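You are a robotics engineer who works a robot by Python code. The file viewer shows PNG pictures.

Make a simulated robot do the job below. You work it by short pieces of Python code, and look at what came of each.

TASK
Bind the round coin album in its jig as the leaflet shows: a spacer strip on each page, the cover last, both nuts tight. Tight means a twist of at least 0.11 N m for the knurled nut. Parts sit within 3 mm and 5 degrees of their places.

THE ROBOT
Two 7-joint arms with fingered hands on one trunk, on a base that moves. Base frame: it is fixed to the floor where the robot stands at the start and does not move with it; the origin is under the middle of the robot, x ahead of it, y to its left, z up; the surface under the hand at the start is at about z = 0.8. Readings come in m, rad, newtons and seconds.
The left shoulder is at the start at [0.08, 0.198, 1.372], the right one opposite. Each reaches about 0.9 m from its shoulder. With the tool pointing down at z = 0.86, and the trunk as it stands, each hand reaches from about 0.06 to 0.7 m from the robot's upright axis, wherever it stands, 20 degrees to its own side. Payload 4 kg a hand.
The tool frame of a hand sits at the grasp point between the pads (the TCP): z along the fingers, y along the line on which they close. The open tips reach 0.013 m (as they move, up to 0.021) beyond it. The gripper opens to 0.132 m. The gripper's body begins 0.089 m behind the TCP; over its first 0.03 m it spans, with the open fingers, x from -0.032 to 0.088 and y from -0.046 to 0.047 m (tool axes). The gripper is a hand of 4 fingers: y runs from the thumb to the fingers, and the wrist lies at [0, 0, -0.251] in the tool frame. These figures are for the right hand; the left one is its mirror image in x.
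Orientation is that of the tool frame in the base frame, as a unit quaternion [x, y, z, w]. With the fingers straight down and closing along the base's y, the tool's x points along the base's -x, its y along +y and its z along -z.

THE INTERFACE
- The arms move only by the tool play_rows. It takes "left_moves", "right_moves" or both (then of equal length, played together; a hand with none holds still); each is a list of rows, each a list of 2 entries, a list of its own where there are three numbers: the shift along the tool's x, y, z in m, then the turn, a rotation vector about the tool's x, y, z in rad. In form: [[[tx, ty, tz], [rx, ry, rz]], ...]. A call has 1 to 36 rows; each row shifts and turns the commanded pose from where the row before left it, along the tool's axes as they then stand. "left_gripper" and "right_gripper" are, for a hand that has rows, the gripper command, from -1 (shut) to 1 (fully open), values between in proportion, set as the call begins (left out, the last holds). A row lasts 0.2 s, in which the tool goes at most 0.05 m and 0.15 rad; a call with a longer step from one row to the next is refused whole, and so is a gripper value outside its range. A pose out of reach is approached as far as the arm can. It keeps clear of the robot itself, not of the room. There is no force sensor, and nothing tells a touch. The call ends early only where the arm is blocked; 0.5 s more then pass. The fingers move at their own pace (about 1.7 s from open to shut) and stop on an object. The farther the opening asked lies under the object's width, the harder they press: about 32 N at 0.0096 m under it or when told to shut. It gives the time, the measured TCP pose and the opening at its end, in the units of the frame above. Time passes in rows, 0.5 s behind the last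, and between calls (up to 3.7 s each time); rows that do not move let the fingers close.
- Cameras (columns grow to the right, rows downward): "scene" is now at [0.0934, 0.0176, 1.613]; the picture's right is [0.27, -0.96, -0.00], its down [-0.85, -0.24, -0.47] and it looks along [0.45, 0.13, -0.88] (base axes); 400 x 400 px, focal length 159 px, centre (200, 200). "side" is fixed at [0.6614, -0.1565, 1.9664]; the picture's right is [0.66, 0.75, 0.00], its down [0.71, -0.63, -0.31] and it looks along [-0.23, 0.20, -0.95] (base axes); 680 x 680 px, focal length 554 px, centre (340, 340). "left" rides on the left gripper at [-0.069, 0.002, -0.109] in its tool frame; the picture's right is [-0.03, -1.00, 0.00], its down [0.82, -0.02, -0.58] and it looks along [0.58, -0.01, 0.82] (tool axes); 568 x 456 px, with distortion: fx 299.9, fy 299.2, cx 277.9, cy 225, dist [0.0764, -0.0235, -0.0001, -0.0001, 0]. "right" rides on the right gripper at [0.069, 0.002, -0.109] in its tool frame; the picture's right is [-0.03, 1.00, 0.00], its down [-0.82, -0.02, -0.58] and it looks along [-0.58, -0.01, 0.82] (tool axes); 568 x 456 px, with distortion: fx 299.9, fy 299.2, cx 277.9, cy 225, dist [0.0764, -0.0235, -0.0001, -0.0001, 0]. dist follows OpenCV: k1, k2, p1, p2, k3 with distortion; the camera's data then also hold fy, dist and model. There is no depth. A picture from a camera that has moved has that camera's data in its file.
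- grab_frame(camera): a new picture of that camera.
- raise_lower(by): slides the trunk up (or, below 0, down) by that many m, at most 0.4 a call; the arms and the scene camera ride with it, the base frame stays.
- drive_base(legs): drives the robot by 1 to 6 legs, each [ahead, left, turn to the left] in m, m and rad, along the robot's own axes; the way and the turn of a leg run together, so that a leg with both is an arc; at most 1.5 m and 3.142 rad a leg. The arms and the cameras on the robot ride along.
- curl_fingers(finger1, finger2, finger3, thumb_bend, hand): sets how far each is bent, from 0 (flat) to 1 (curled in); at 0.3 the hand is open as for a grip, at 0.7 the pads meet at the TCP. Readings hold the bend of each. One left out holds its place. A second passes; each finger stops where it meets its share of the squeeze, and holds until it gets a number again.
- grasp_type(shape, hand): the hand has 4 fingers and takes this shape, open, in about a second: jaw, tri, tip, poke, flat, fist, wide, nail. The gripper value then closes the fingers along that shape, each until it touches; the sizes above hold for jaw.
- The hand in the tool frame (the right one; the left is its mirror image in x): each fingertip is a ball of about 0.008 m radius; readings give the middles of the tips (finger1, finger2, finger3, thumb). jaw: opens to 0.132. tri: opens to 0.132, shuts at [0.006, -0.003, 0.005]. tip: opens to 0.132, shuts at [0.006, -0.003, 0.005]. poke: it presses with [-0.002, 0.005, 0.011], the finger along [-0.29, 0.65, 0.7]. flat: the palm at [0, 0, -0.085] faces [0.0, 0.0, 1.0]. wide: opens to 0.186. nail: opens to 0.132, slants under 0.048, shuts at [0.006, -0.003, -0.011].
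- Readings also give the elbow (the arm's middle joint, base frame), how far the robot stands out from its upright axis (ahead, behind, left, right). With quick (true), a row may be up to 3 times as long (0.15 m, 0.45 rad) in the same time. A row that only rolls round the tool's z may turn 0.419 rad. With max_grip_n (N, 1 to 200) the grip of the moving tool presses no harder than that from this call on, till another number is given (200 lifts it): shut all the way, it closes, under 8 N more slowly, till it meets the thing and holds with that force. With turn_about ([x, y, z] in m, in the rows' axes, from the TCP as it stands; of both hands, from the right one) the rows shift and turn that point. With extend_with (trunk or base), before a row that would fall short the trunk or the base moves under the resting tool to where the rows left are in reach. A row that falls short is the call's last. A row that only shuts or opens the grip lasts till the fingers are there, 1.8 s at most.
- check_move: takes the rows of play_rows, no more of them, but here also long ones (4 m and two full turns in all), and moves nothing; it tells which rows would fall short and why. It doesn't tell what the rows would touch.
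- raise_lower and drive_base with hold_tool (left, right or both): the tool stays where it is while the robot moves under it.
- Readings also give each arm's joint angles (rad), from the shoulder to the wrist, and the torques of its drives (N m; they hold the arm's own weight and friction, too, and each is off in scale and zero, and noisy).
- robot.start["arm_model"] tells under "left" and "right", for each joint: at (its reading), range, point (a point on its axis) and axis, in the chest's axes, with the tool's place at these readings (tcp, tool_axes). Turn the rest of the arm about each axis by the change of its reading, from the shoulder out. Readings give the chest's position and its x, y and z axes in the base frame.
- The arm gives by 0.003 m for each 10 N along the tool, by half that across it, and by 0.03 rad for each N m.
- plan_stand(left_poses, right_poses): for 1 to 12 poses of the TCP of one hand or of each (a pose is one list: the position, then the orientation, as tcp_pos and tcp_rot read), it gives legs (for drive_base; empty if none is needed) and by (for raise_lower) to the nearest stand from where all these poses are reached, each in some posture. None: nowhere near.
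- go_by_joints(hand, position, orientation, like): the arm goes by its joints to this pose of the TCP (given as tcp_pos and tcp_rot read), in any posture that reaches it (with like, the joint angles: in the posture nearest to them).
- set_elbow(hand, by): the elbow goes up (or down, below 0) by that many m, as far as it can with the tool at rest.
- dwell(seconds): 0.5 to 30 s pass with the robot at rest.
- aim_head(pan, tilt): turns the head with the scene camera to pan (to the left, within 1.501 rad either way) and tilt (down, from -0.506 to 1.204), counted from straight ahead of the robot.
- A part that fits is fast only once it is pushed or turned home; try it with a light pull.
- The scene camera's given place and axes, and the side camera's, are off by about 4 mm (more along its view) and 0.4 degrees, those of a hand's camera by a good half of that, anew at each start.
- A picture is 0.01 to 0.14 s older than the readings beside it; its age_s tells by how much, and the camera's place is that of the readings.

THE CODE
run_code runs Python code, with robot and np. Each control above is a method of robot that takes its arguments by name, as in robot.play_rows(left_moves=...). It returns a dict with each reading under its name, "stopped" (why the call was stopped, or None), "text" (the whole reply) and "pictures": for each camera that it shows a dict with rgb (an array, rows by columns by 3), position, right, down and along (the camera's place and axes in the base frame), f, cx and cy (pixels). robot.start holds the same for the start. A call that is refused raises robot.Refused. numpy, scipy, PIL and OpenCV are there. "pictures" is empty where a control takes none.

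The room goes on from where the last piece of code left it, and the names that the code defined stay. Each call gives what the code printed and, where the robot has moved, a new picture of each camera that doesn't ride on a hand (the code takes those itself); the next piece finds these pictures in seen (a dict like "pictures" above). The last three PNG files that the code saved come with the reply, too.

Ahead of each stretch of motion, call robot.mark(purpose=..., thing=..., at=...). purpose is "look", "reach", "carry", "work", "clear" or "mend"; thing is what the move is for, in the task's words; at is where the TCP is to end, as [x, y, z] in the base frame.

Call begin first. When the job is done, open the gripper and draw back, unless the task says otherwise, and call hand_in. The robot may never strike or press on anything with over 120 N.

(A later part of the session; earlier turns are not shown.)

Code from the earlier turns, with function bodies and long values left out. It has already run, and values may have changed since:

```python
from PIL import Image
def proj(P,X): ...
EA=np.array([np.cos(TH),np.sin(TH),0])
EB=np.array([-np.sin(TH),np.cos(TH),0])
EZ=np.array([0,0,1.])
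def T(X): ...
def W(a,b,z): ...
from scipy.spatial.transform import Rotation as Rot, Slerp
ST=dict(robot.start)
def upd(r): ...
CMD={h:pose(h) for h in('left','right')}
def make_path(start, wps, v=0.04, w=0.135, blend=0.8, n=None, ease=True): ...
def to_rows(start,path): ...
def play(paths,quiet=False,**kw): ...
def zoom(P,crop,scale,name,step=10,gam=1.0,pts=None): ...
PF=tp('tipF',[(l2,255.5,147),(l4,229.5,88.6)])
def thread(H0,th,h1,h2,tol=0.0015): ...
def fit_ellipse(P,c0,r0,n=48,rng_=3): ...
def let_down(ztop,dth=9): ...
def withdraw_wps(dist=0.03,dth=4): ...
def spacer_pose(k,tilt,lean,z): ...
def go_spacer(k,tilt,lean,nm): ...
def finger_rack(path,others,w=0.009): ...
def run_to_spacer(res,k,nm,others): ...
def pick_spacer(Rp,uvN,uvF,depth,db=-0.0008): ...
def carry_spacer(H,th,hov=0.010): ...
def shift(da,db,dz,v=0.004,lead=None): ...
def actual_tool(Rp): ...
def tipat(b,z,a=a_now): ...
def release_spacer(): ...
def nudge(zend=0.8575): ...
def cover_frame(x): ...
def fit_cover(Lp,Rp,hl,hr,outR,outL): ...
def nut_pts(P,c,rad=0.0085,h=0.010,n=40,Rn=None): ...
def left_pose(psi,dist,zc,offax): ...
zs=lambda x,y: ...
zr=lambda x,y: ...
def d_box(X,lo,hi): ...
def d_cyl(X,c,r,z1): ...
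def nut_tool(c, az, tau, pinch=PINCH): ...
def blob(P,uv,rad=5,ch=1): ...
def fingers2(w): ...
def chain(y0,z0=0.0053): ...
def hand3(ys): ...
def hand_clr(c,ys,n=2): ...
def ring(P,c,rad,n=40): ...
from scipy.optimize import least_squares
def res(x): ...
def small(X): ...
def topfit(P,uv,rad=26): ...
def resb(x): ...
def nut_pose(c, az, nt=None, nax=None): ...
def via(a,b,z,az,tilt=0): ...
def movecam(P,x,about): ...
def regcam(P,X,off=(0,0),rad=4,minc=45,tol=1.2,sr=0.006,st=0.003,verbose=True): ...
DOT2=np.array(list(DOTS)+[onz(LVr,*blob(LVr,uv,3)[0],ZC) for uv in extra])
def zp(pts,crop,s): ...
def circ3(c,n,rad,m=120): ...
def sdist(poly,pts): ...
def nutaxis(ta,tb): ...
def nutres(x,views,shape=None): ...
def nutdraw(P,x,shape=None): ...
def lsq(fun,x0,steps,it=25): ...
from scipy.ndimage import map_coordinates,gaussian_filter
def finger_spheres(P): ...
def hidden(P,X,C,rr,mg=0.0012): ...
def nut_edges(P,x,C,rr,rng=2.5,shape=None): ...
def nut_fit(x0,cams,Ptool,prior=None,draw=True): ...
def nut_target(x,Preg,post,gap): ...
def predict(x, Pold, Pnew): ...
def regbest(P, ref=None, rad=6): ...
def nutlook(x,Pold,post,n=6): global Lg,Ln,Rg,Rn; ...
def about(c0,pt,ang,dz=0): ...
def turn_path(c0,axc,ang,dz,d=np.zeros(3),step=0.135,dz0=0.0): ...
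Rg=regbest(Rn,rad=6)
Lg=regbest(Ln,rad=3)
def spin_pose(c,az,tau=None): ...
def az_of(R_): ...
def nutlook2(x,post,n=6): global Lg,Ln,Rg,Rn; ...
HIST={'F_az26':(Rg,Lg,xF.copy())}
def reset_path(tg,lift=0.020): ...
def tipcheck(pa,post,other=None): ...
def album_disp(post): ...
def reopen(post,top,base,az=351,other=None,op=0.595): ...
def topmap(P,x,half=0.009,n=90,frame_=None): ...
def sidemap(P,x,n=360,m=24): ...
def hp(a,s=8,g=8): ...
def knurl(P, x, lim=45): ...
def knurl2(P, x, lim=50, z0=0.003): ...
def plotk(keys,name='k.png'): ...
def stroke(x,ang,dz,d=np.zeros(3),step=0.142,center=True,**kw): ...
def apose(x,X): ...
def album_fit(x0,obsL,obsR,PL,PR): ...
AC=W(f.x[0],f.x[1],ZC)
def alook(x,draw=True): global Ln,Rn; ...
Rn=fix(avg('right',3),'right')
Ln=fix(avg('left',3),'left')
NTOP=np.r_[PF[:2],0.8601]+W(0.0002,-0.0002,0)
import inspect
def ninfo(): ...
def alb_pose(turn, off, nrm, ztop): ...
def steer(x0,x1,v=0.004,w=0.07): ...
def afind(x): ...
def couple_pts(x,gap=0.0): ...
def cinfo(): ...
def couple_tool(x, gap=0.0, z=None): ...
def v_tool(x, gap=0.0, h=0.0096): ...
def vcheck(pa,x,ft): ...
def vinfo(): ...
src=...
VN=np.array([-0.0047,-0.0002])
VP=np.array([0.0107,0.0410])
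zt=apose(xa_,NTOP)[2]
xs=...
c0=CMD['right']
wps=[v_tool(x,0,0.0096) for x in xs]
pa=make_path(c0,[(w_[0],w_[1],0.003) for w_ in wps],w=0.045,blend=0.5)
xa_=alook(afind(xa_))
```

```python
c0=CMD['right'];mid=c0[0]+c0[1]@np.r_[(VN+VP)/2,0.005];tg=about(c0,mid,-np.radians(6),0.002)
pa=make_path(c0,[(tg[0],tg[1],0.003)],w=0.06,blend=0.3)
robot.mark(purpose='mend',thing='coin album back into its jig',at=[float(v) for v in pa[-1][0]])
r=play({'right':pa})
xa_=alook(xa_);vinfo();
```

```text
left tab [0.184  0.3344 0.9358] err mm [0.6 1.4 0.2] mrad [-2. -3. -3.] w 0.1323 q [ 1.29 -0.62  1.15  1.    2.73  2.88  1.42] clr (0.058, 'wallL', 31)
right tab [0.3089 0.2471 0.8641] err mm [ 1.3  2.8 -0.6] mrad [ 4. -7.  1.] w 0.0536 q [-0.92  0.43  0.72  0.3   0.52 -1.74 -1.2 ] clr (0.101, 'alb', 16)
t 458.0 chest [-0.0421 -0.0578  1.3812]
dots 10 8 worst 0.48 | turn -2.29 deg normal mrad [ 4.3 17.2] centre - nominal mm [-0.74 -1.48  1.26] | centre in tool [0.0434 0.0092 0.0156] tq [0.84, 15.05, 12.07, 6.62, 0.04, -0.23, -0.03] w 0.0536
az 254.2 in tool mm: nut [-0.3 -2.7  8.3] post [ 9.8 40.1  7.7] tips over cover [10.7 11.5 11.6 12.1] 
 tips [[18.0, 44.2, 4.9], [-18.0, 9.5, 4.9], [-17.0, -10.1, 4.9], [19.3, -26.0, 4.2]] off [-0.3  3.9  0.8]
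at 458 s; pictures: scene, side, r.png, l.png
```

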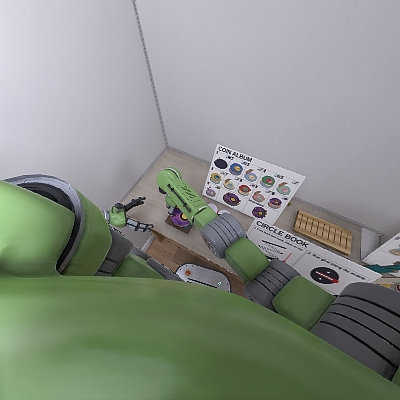

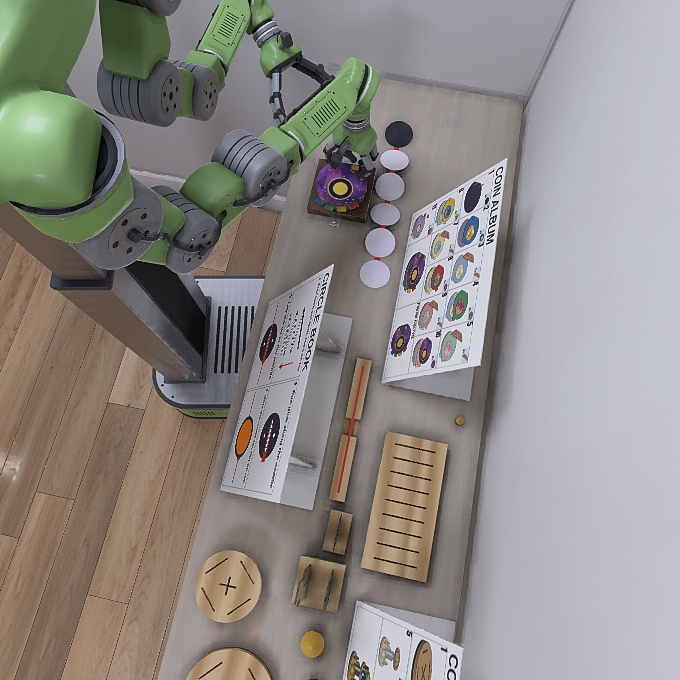

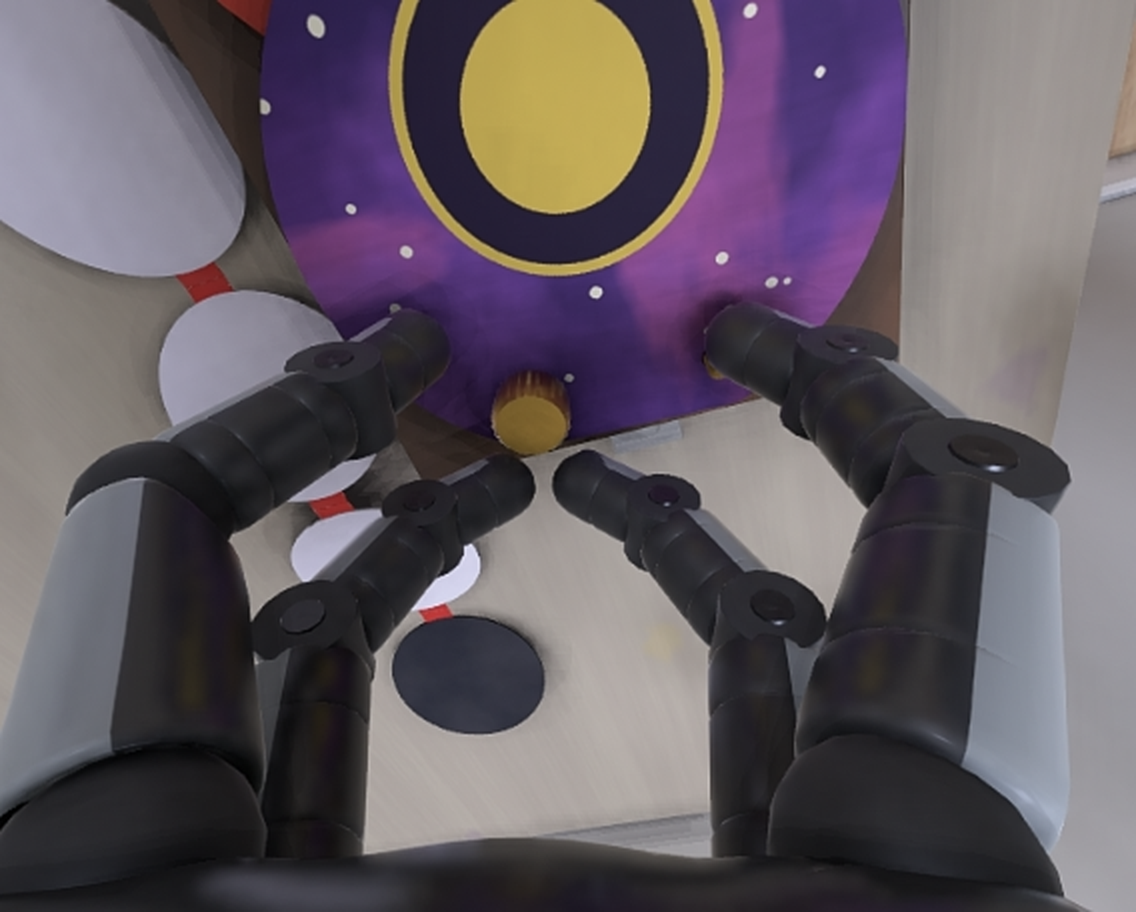

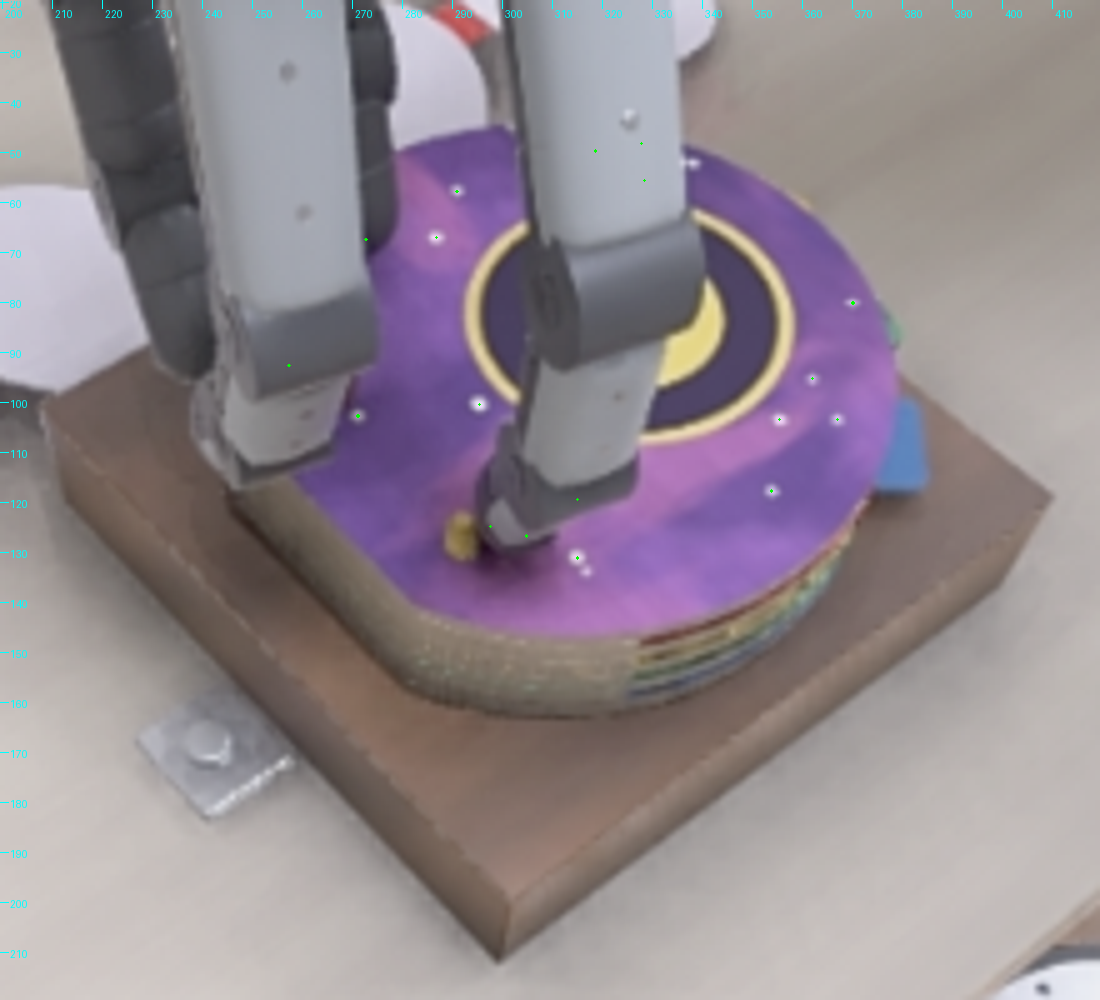

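```python
print(list(HIST.keys()))
def lfit(P,x,rng=5):
    uv=proj(P,apose(x,DOT2));g=gaussian_filter(P['rgb'][...,1].astype(float),1.0)-gaussian_filter(P['rgb'][...,1].astype(float),4.0);best=(-1e9,None)
    for du in np.arange(-rng,rng+.1,1):
        for dv in np.arange(-rng,rng+.1,1):
            s=np.clip(map_coordinates(g,[uv[:,1]+dv,uv[:,0]+du],order=1),0,40).sum()
            if s>best[0]: best=(s,(du,dv))
    o={}
    for i in range(len(uv)):
        try: b,cn=blob(P,uv[i]+best[1],3)
        except Exception: continue
        if np.isfinite(b).all() and cn>45 and np.linalg.norm(b-uv[i]-best[1])<2.2:
            px=P['rgb'][int(round(b[1])),int(round(b[0]))].astype(float)
            if px[2]>0.85*px[0] and px[1]>0.7*px[2]: o[i]=b
    for it in range(5):
        f=least_squares(lambda y:((proj(P,apose(y,DOT2[list(o)]))-np.array(list(o.values())))/0.25).ravel(),x[:6],x_scale=0.001,loss='soft_l1');e=np.linalg.norm(f.fun.reshape(-1,2),axis=1)*0.25
        if e.max()<0.5: break
        del o[list(o)[e.argmax()]]
    Ra=Rot.from_rotvec(f.x[:3]).as_matrix()
    print(len(o),'max %.2f'%e.max(),'turn %.2f'%np.degrees(np.arctan2((Ra@EA)@EB,(Ra@EA)@EA)),'normal',np.round(1000*T(Ra@EZ)[:2],1),'centre',np.round(1000*T(apose(f.x,AC)-AC),2));return f.x
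lfit(Ln,xa_)
for k in list(HIST.keys())[::2]:
    Q=dict(Ln);Q['rgb']=HIST[k][1]['rgb'];print(k,end=' ')
    try: lfit(Q,np.zeros(6))
    except Exception as e: print(e)
k=list(HIST.keys())[0];Q=dict(Ln);Q['rgb']=HIST[k][1]['rgb']
zoom(Q,(290,60,400,175),7,'/tmp/a.png',step=10,gam=0.7);zoom(Ln,(290,60,400,175),7,'/tmp/b.png',step=10,gam=0.7)
Image.fromarray(np.hstack([np.array(Image.open(f).convert('RGB')) for f in('/tmp/a.png','/tmp/b.png')])).save('z.png')
```

```text
['F_az26', 'F_start2', 'F_grip2', 'F_end2', 'F_start3', 'F_grip3', 'F_mid3', 'F_end3', 'F_start4', 'F_grip4', 'F_start4b', 'F_grip4b', 'F_4a', 'F_4b', 'F_4c', 'F_start5', 'F_grip5', 'F_5a', 'F_5b']
10 max 0.20 turn -2.30 normal [ 4.4 17. ] centre [-0.8  -1.41  1.34]
F_az26 14 max 0.21 turn -1.28 normal [ 1.1 -4.5] centre [-0.07  1.38  0.67]
F_grip2 12 max 0.34 turn -0.61 normal [-0.2 -4.3] centre [-1.54 -0.12  0.41]
F_start3 13 max 0.36 turn 0.09 normal [ 2.9 -4.1] centre [-1.61  1.36  1.06]
F_mid3 12 max 0.27 turn -1.91 normal [ 0.6 -3.6] centre [0.32 0.64 0.57]
F_start4 13 max 0.30 turn -1.40 normal [ 0.9 -3.3] centre [-1.36  0.9   0.73]
F_start4b 10 max 0.26 turn -2.28 normal [-0.7 -2.1] centre [-0.29  0.68  0.42]
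F_4a 14 max 0.35 turn -0.72 normal [ 0.8 -3.1] centre [-1.2   0.33  0.16]
F_4c 12 max 0.30 turn -1.84 normal [ 4.  -2.1] centre [-1.46  0.17  0.68]
F_grip5 14 max 0.29 turn -1.35 normal [ 1.9 -0.9] centre [-1.85  1.15  0.81]
F_5b 4 max 0.30 turn -0.06 normal [ 32.3 -25. ] centre [-5.39  7.69  8.51]
at 458 s; pictures: a.png, b.png, z.png
```

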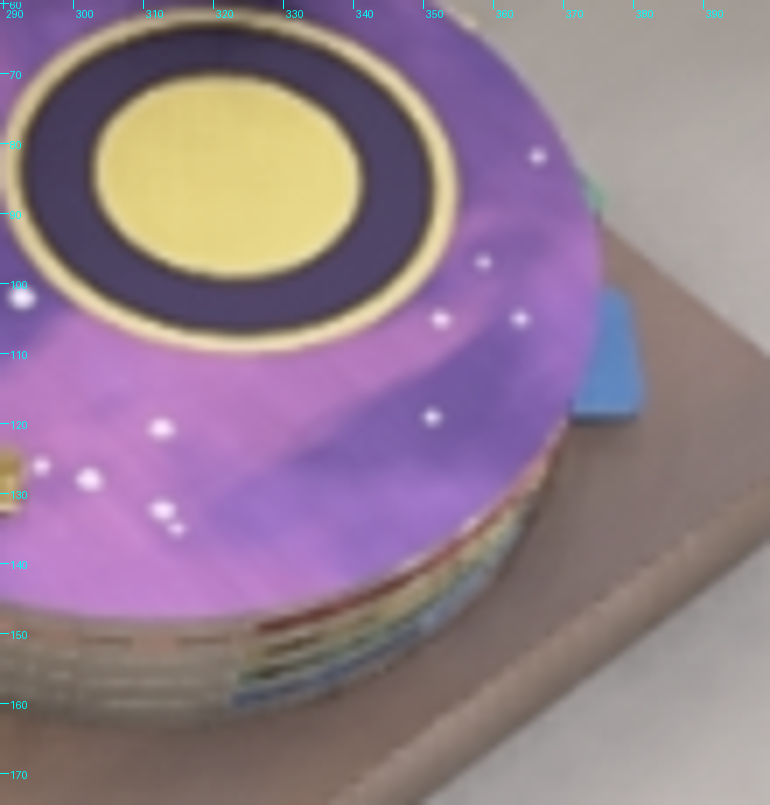

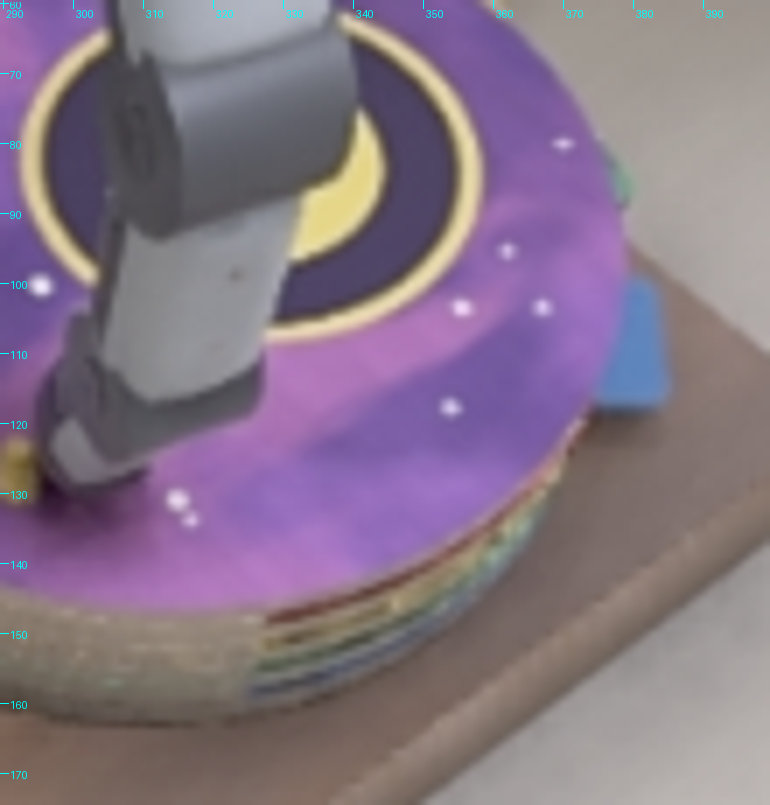

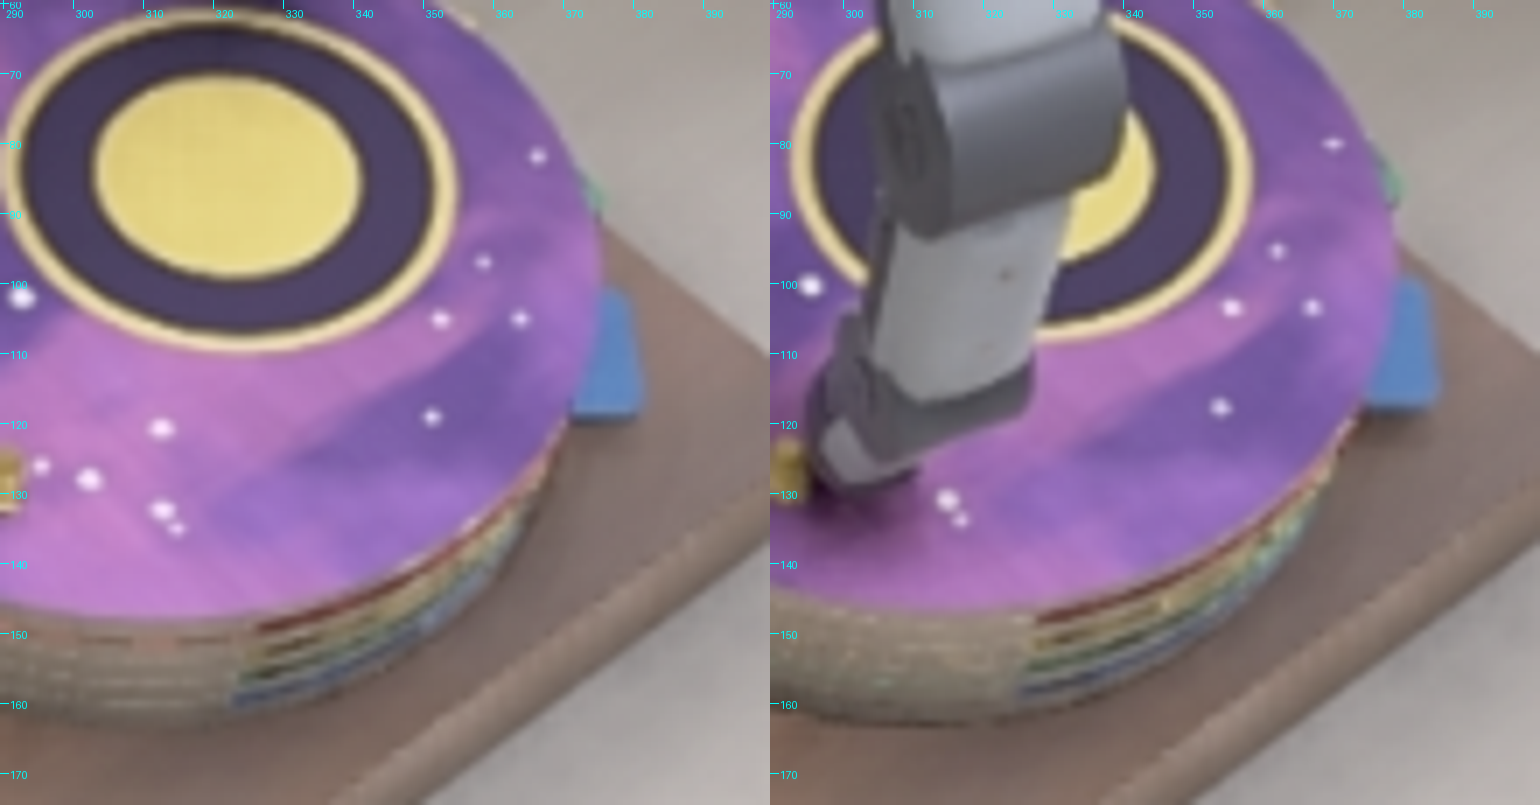

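```python
Rc,X=vinfo();nut=apose(xa_,NTOP);th=X[3];c0=CMD['right']
u=np.cos(np.radians(95))*EA+np.sin(np.radians(95))*EB
d1=(nut-u*(0.01685+0.0022)-th)*[1,1,0]-EZ*0.001;d2=(nut-u*(0.01685-0.0045)-th)*[1,1,0]-EZ*0.0012
print(np.round(1000*T(d1),1),np.round(1000*T(d2),1),np.round(1000*d1@c0[1],1))
pa=make_path(c0,[(c0[0]+d1,c0[1],0.006),(c0[0]+d2,c0[1],0.0018)],blend=0.4)
OFFC=Rc['toolp']-c0[0];vcheck(pa,xa_,ST['right_fingertips'])
```

```text
az 254.2 in tool mm: nut [-0.3 -2.7  8.3] post [ 9.8 40.1  7.7] tips over cover [10.7 11.5 11.6 12.1] 
 tips [[18.0, 44.2, 4.9], [-18.0, 9.5, 4.9], [-17.0, -10.1, 4.9], [19.3, -26.0, 4.2]] off [-0.3  3.9  0.8]
[-15.4   6.2  -1. ] [-16.   12.9  -1.2] [-1.9 16.5  0.9]
0 [35.6  6.2  0.8 11.7] [ 1.2 29.9 45.  54.6] [10.9 11.2 11.3 12. ]
1 [40.7 10.5  0.7  7.4] [ 4.6 26.6 40.6 49. ] [10.6 10.9 11.  11.7]
2 [45.9 15.3  2.4  3.7] [ 9.2 24.  36.3 43.3] [10.3 10.6 10.7 11.3]
3 [48.7 18.5  4.6  1.3] [11.8 23.5 34.6 40. ] [10.1 10.4 10.5 11.2]
4 [49.  20.   6.4 -0.4] [12.1 24.7 35.1 39.1] [10.1 10.4 10.5 11.1]
5 [49.3 21.5  8.1 -2.1] [12.5 25.9 35.8 38.3] [10.  10.3 10.4 11.1]
6 [49.6 22.9  9.8 -3.8] [13.  27.2 36.6 37.7] [10.  10.3 10.4 11.1]
7 [49.7 23.5 10.5 -4.5] [13.2 27.8 36.9 37.4] [10.  10.3 10.4 11.1]
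at 458 s; pictures: none, as the robot has not moved
```

```python
assert robot.check_move(right_moves=to_rows(c0,pa))['text'].startswith('every')
robot.mark(purpose='mend',thing='coin album back into its jig',at=[float(v) for v in pa[-1][0]])
r=play({'right':pa})
xa_=alook(xa_);vinfo();lfit(Ln,xa_);
```

```text
left tab [0.184  0.3342 0.9359] err mm [0.6 1.3 0.3] mrad [-4. -4. -2.] w 0.1323 q [ 1.29 -0.62  1.15  1.    2.73  2.88  1.42] clr (0.058, 'wallL', 31)
right tab [0.2936 0.259  0.8637] err mm [2.  1.9 0.2] mrad [ 4. -7.  4.] w 0.0541 q [-0.96  0.47  0.68  0.28  0.52 -1.72 -1.18] clr (0.108, 'table', 4)
t 459.9 chest [-0.0423 -0.0579  1.3812]
dots 9 6 worst 0.32 | turn -0.28 deg normal mrad [ 4.  -2.7] centre - nominal mm [0.1  0.51 0.17] | centre in tool [ 0.0487 -0.0089  0.0165] tq [1.06, 15.4, 12.56, 6.75, 0.05, -0.15, -0.03] w 0.0541
az 254.1 in tool mm: nut [  4.8 -19.3   8.2] post [16.5 23.1  7.7] tips over cover [10.5 10.7 11.  12.3] 
 tips [[18.0, 44.2, 4.9], [-18.0, 9.5, 4.9], [-17.0, -10.1, 4.9], [19.3, -26.0, 4.2]] off [0.6 3.  1.5]
9 max 0.21 turn -0.29 normal [ 4.5 -3.1] centre [0.02 0.62 0.3 ]
at 460 s; pictures: scene, side, r.png, l.png
```

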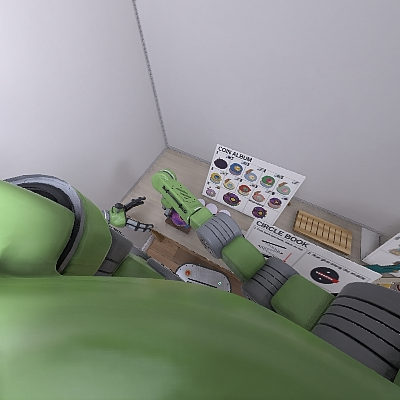

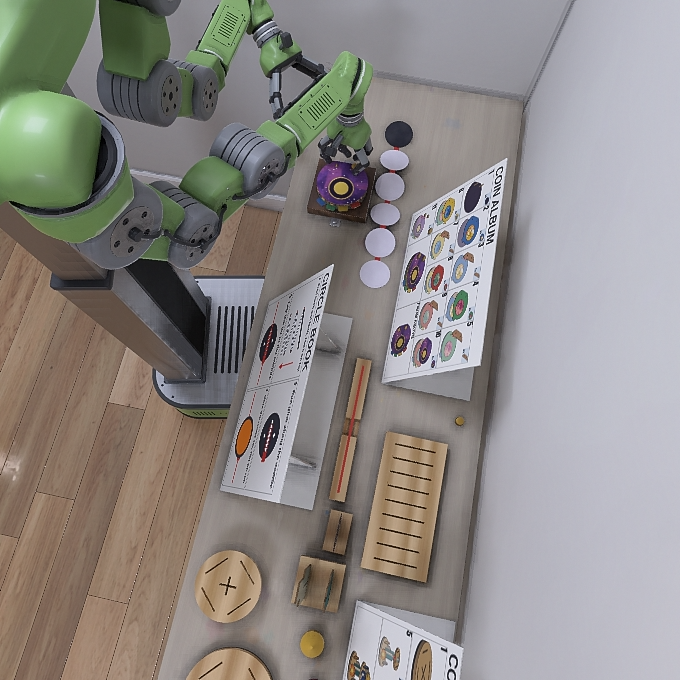

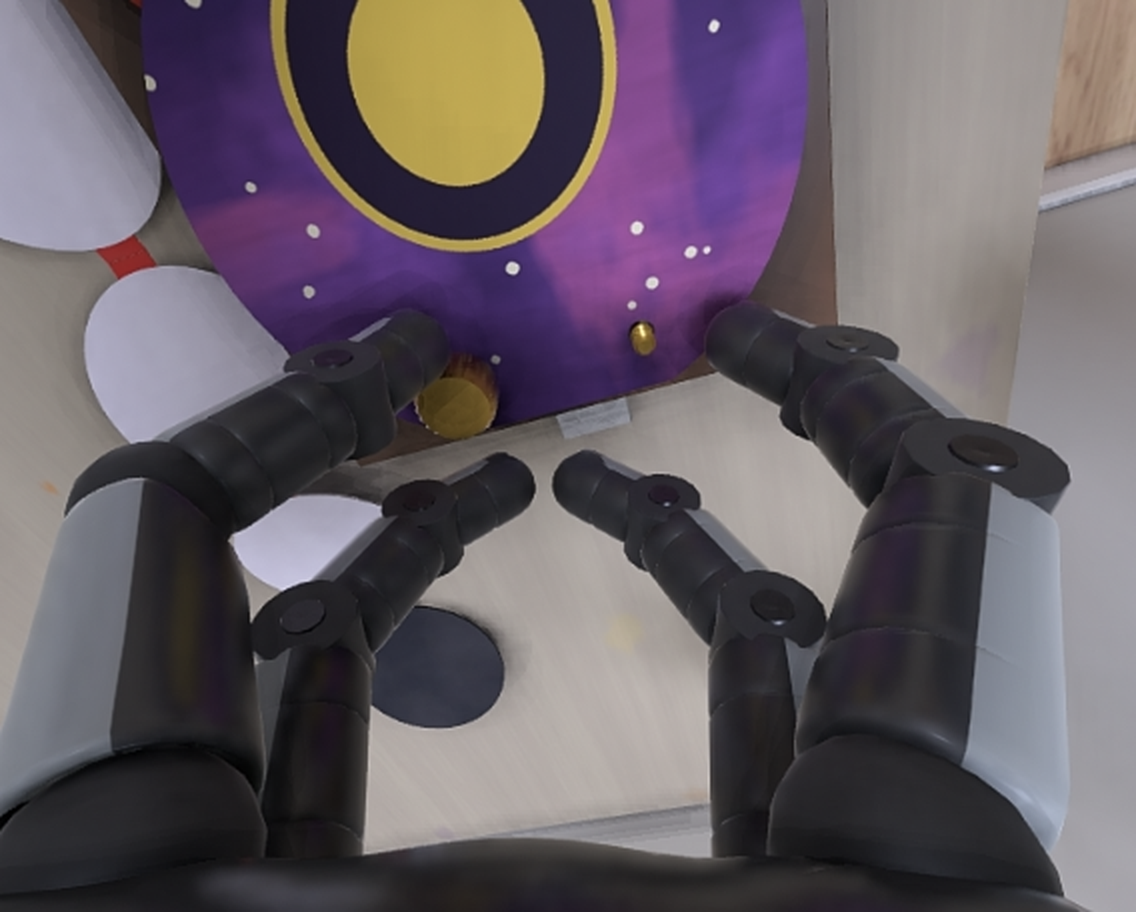

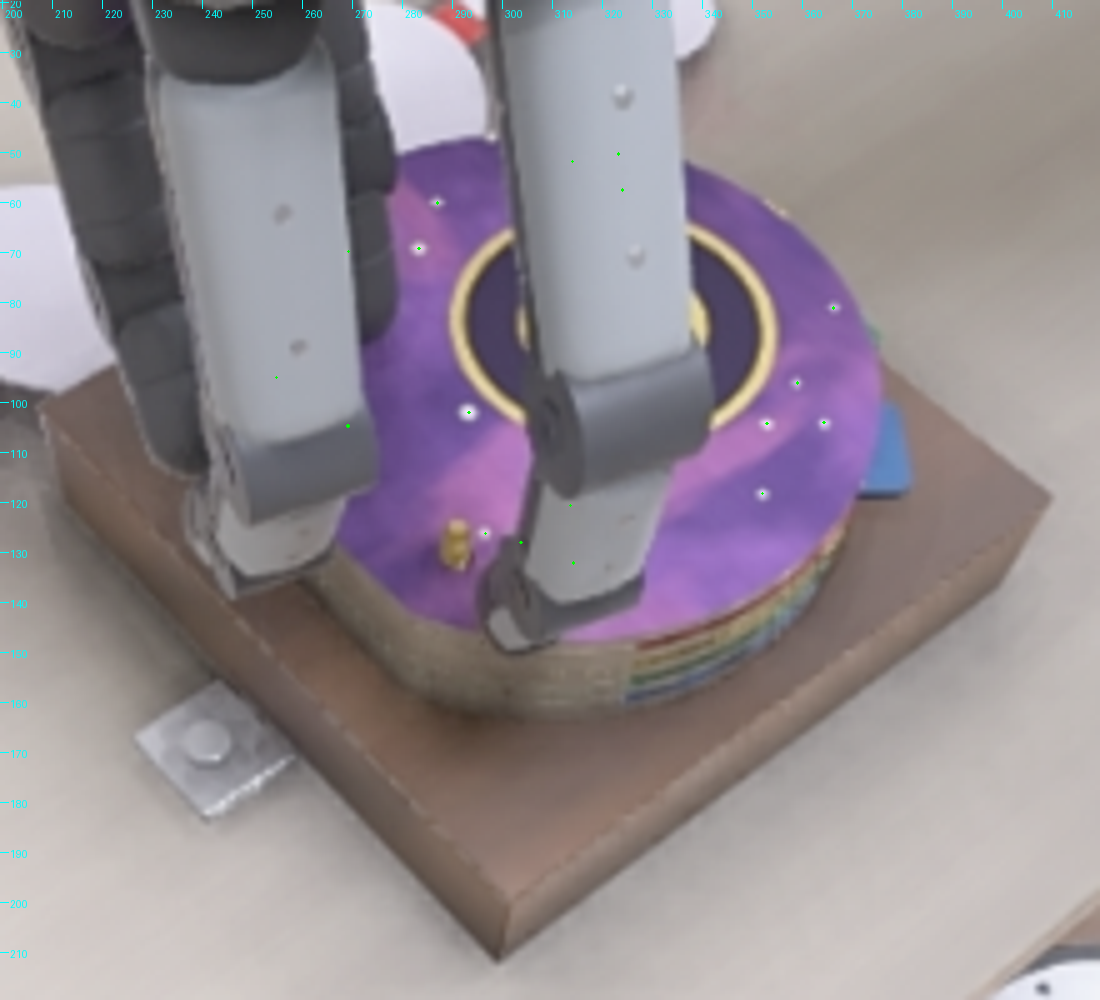

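```python
def top_pose(c,az): return nut_tool(c,np.radians(az),0.0,pinch=np.array([-0.0179,0,0.0050]))
OFFC=W(0.0008,0.0022,0.0008)
top=apose(xa_,NTOP);top[2]=0.8603;print(T(top))
tg=top_pose(top+EZ*(0.008+0.002)-OFFC,345);c0=CMD['right']
pa=make_path(c0,[(c0[0]+c0[1][:,0]*0.004+EZ*0.015,c0[1],0.009),(tg[0]+EZ*0.004,tg[1],0.012),(tg[0],tg[1],0.004)],w=0.14,blend=0.4)
vcheck(pa,xa_,ST['right_fingertips']);print(robot.check_move(right_moves=to_rows(c0,pa))['text'][:22])
```

```text
[0.3096 0.2502 0.8603]
0 [48.  18.7  5.4  1.4] [12.  26.1 36.6 40.3] [13.5 13.3 13.5 15. ]
1 [49.4 19.3  7.2  7.6] [16.  26.6 37.1 42.4] [21.3 21.1 21.3 22.8]
2 [48.5 19.8  9.6 10.8] [17.5 27.1 38.5 46.4] [25.2 24.9 25.1 26.6]
3 [45.  18.5 10.1 11.1] [16.8 26.3 39.6 51. ] [25.4 25.  25.2 26.6]
4 [41.6 16.9 10.4 12.1] [18.  25.4 40.4 55.4] [25.4 25.1 25.2 26.6]
5 [38.5 15.1 10.5 13.8] [21.2 24.7 41.  59.5] [25.5 25.1 25.2 26.6]
6 [35.9 13.1 10.4 16.1] [26.  24.1 41.3 63.4] [25.5 25.1 25.2 26.5]
7 [34.  11.2 10.1 18.6] [31.9 23.9 41.4 67. ] [25.6 25.2 25.2 26.5]
8 [32.9  9.3  9.6 21.1] [38.6 24.2 41.4 70.1] [25.6 25.2 25.3 26.4]
9 [32.7  7.7  8.9 23.6] [45.6 25.1 41.3 72.9] [25.6 25.3 25.3 26.4]
10 [33.5  6.6  8.1 26. ] [53.  26.6 41.2 75.3] [25.7 25.3 25.3 26.3]
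11 [35.3  6.1  7.3 28. ] [60.4 28.9 41.2 77.2] [25.7 25.3 25.3 26.3]
12 [37.9  6.1  6.7 29.7] [67.8 31.8 41.3 78.7] [25.7 25.4 25.4 26.3]
13 [40.9  5.9  6.1 31. ] [74.7 35.  41.5 79.7] [25.5 25.2 25.2 26.1]
14 [41.5  3.6  3.7 30.5] [76.6 35.4 40.8 79.4] [23.1 22.9 22.9 23.7]
15 [41.1  2.1  2.2 30.1] [76.4 34.9 40.4 79.2] [21.6 21.4 21.4 22.2]
every row is in reach
at 460 s; pictures: scene, side
```

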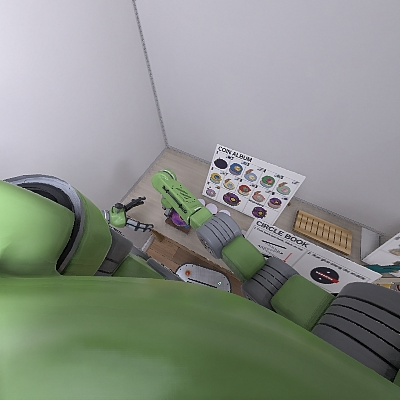

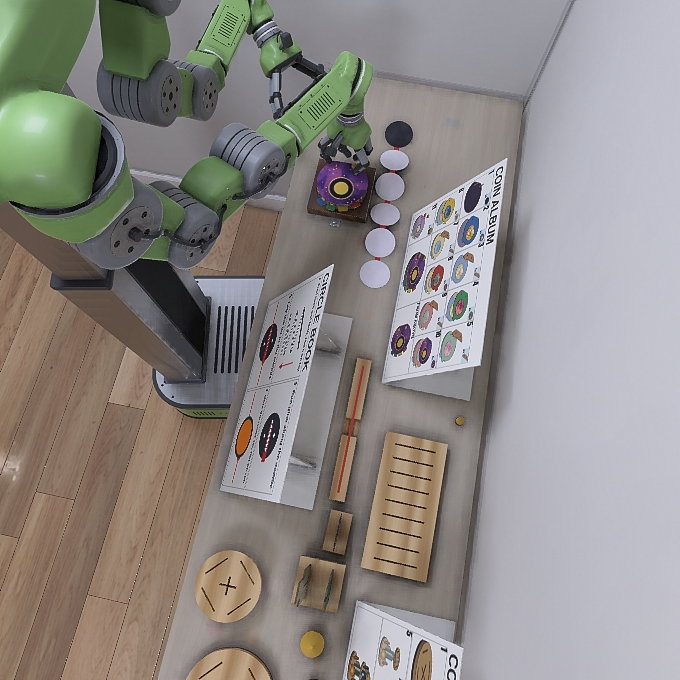

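```python
robot.mark(purpose='reach',thing='knurled nut',at=[float(v) for v in pa[-1][0]])
r=play({'right':pa})
xF=nutlook2(np.r_[NTOP,0,0],PF);HIST['F_t0']=(Rg,Lg,xF.copy());lfit(Ln,xa_);plotk(['F_4c','F_grip5','F_5a','F_t0'])
Image.fromarray(Rn['rgb']).resize((1136,912),Image.LANCZOS).save('r.png')
```

```text
left tab [0.1841 0.3343 0.9358] err mm [0.7 1.4 0.2] mrad [-2. -3. -3.] w 0.1323 q [ 1.29 -0.62  1.15  1.    2.73  2.88  1.42] clr (0.058, 'wallL', 31)
right tab [0.3269 0.2448 0.8744] err mm [ 0.8  1.5 -0.1] mrad [3. 5. 1.] w 0.0541 q [-0.88  0.46  0.59  0.47  0.57 -1.83 -2.78] clr (0.119, 'table', 4)
t 463.3 chest [-0.042  -0.0579  1.3812]
reg [0, 1, 2, 5, 6, 9, 10, 11, 14, 15, 16] mrad [-4.3 -1.6  4. ] mm [-2.7  1.   0.8] err [0.3 0.3 1.1 0.8 0.2 0.5 0.1 0.  0.2 0.3 0.1]
reg [2, 3, 4, 5, 6, 7, 10, 11, 12, 13, 14, 15, 17] mrad [ 0.8 -2.8  6.3] mm [-0.3 -0.3 -0. ] err [0.1 0.1 0.3 0.1 0.1 0.1 0.1 0.2 0.2 0.  0.1 0.3 0.2]
top [0.309  0.2503 0.86  ] tilt [ 0.2 -1.1] n [(17, 18), (5, 21)] rms 0.27 in tool [-0.0165 -0.      0.0142] [ 0.012  0.018 -1.   ]
bottom - post mm [-0.06  0.49 -6.73] | tips [[0.018, 0.0442, 0.0049], [-0.018, 0.0095, 0.0049], [-0.017, -0.0101, 0.0049], [0.0193, -0.026, 0.0042]] w 0.0541 tq [1.01, 15.3, 12.27, 6.91, 0.01, -0.09, 0.03]
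nut top - pinch (table mm) [ 1.44 -0.34 -8.93] az 345.1
13 max 0.26 turn -0.41 normal [ 4.2 -0.8] centre [0.31 0.34 0.05]
at 463 s; pictures: scene, side, z.png, k.png, r.png
```

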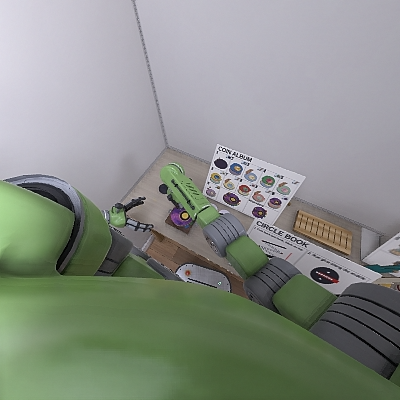

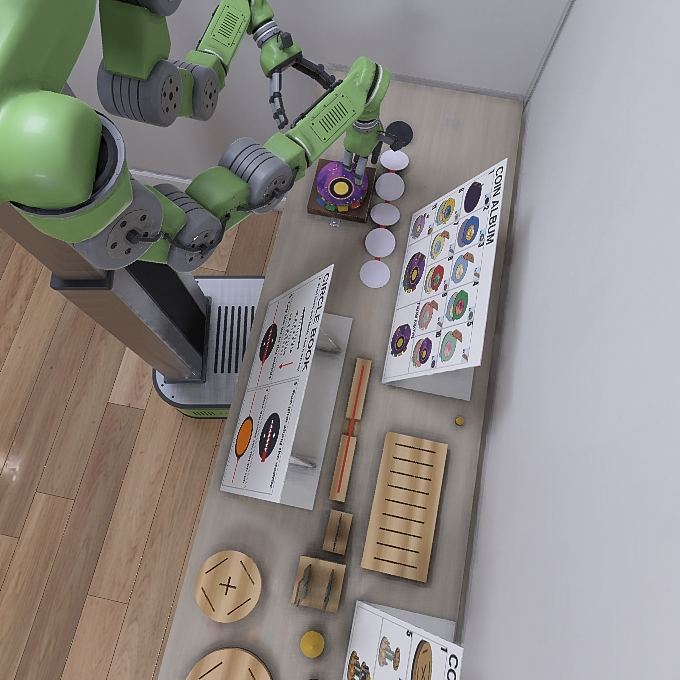

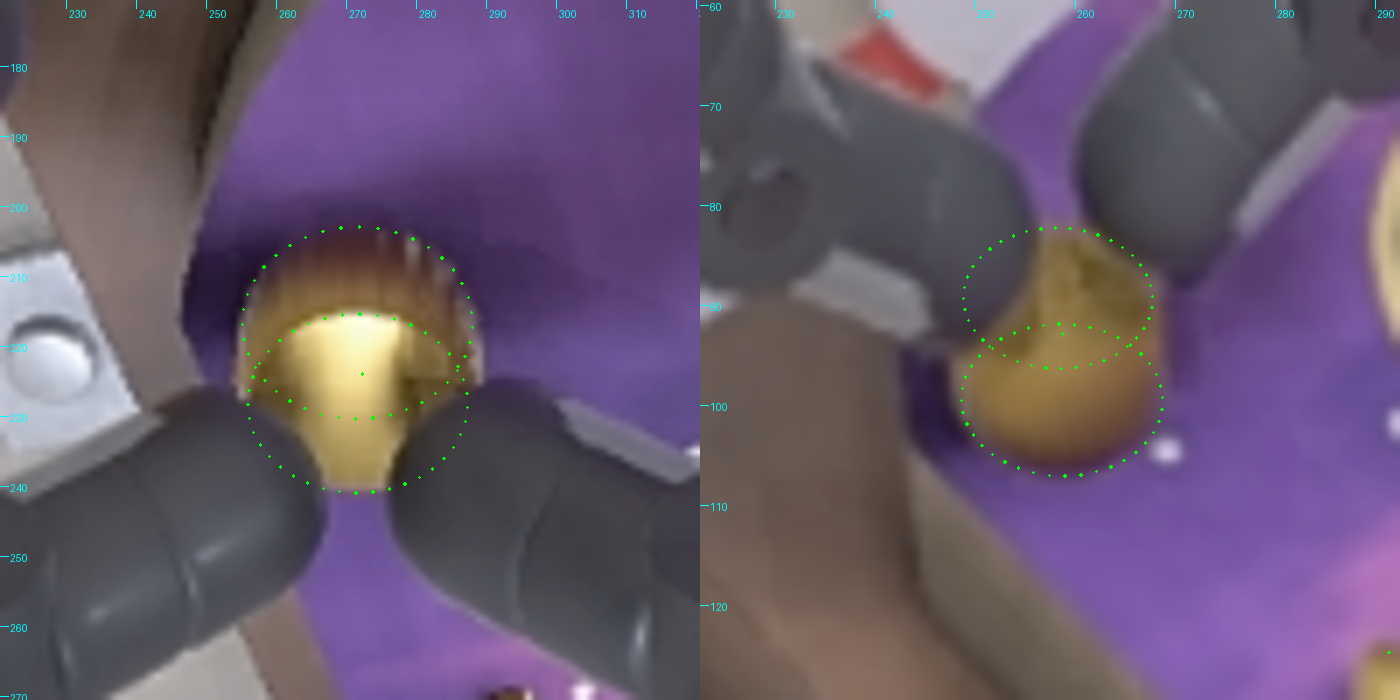

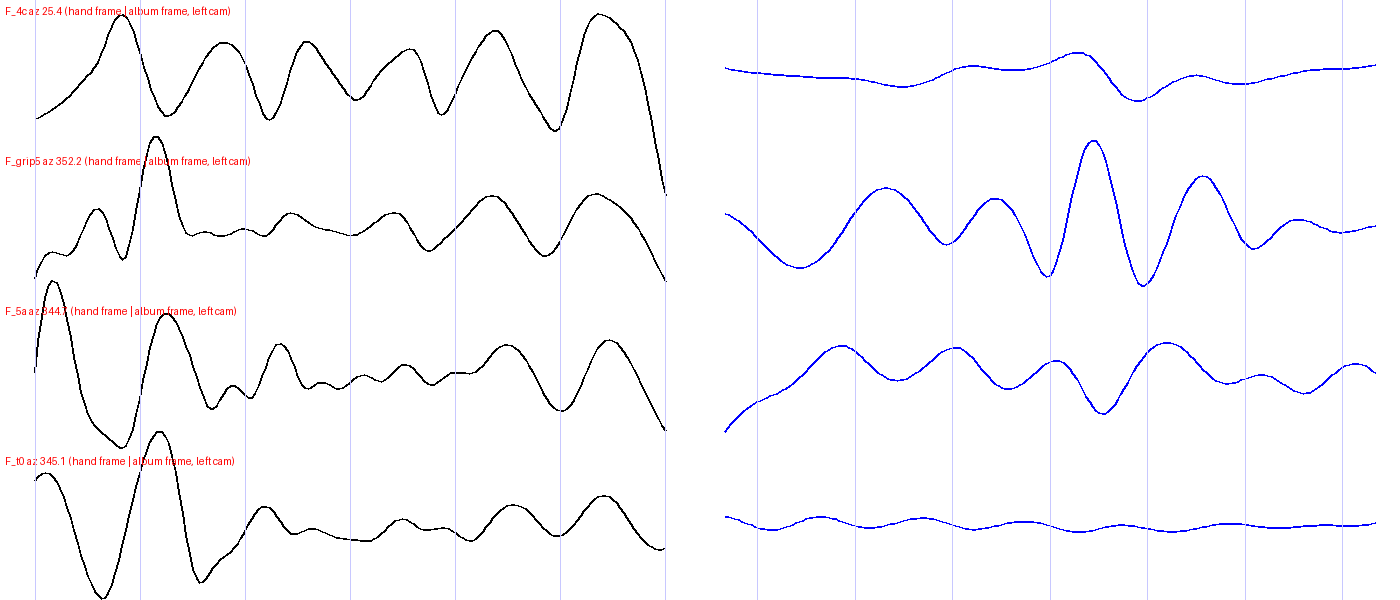

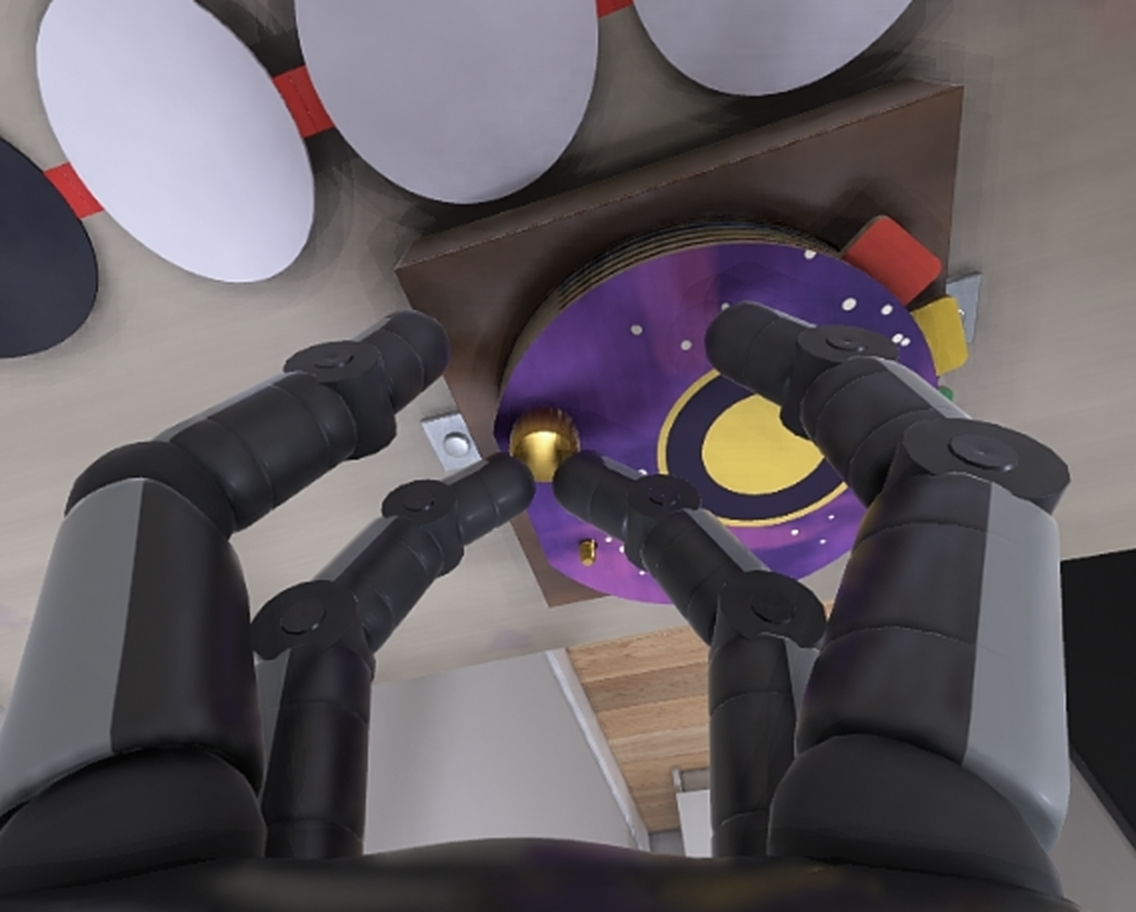

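```python
c0=CMD['right'];d=c0[1]@np.array([0.0012,0.0002,0])
pa=[(c0[0]+d*min(1,s*3)-EZ*0.011*s,c0[1]) for s in(0.12,0.35,0.62,0.87,1.0)]
robot.mark(purpose='work',thing='knurled nut',at=[float(v) for v in pa[-1][0]])
tq0=np.array(ST['right_joint torques']);r=play({'right':pa},max_grip_n=32)
xF=nutlook2(np.r_[NTOP,0,0],PF);HIST['F_t1']=(Rg,Lg,xF.copy());lfit(Ln,xa_);print(np.array(ST['right_joint torques'])-tq0,ST['right_bend'])
Image.fromarray(Rn['rgb']).resize((1136,912),Image.LANCZOS).save('r.png');plotk(['F_t0','F_t1'])
```

```text
left tab [0.183  0.3326 0.9369] err mm [-0.5 -0.3  1.3] mrad [-0. -4.  0.] w 0.1323 q [ 1.29 -0.62  1.14  1.    2.73  2.88  1.42] clr (0.059, 'wallL', 31)
right tab [0.3289 0.2474 0.8728] err mm [1.8 4.6 9.3] mrad [15. -1.  1.] w 0.0541 q [-0.88  0.48  0.57  0.47  0.57 -1.81 -2.8 ] clr (0.119, 'table', 4)
t 464.6 chest [-0.0442 -0.0594  1.3825]
reg [0, 1, 5, 6, 10, 11, 14, 15, 16, 17] mrad [-6.8  1.8  3.4] mm [-2.7 -0.8  0.2] err [0.2 0.1 0.5 0.1 0.2 0.1 0.3 0.3 0.2 1.2]
reg [2, 3, 4, 5, 6, 7, 10, 11, 12, 13, 14, 15, 16, 17] mrad [ 1.6 -2.6  4.1] mm [-0.1  0.6 -1.7] err [0.  0.1 0.1 0.2 0.1 0.2 0.1 0.  0.1 0.1 0.1 0.1 0.1 0.2]
top [0.3091 0.2502 0.8599] tilt [ 0.5 -1. ] n [(17, 14), (7, 21)] rms 0.34 in tool [-0.0164  0.0023  0.013 ] [ 0.006  0.005 -1.   ]
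bottom - post mm [-0.01  0.39 -6.83] | tips [[0.018, 0.0442, 0.0049], [-0.017, 0.0126, 0.0064], [-0.0183, -0.0075, 0.0043], [0.0193, -0.026, 0.0042]] w 0.0541 tq [2.8, 8.05, 6.04, 3.18, -0.76, 0.08, 0.0]
nut top - pinch (table mm) [ 0.95 -2.52 -7.7 ] az 345.1
14 max 0.20 turn -0.28 normal [4.6 0. ] centre [ 0.05 -0.59  1.8 ]
[ 1.79 -7.25 -6.23 -3.73 -0.77  0.17 -0.03] [0.49, 0.67, 0.7, 0.59]
at 465 s; pictures: scene, side, z.png, r.png, k.png
```

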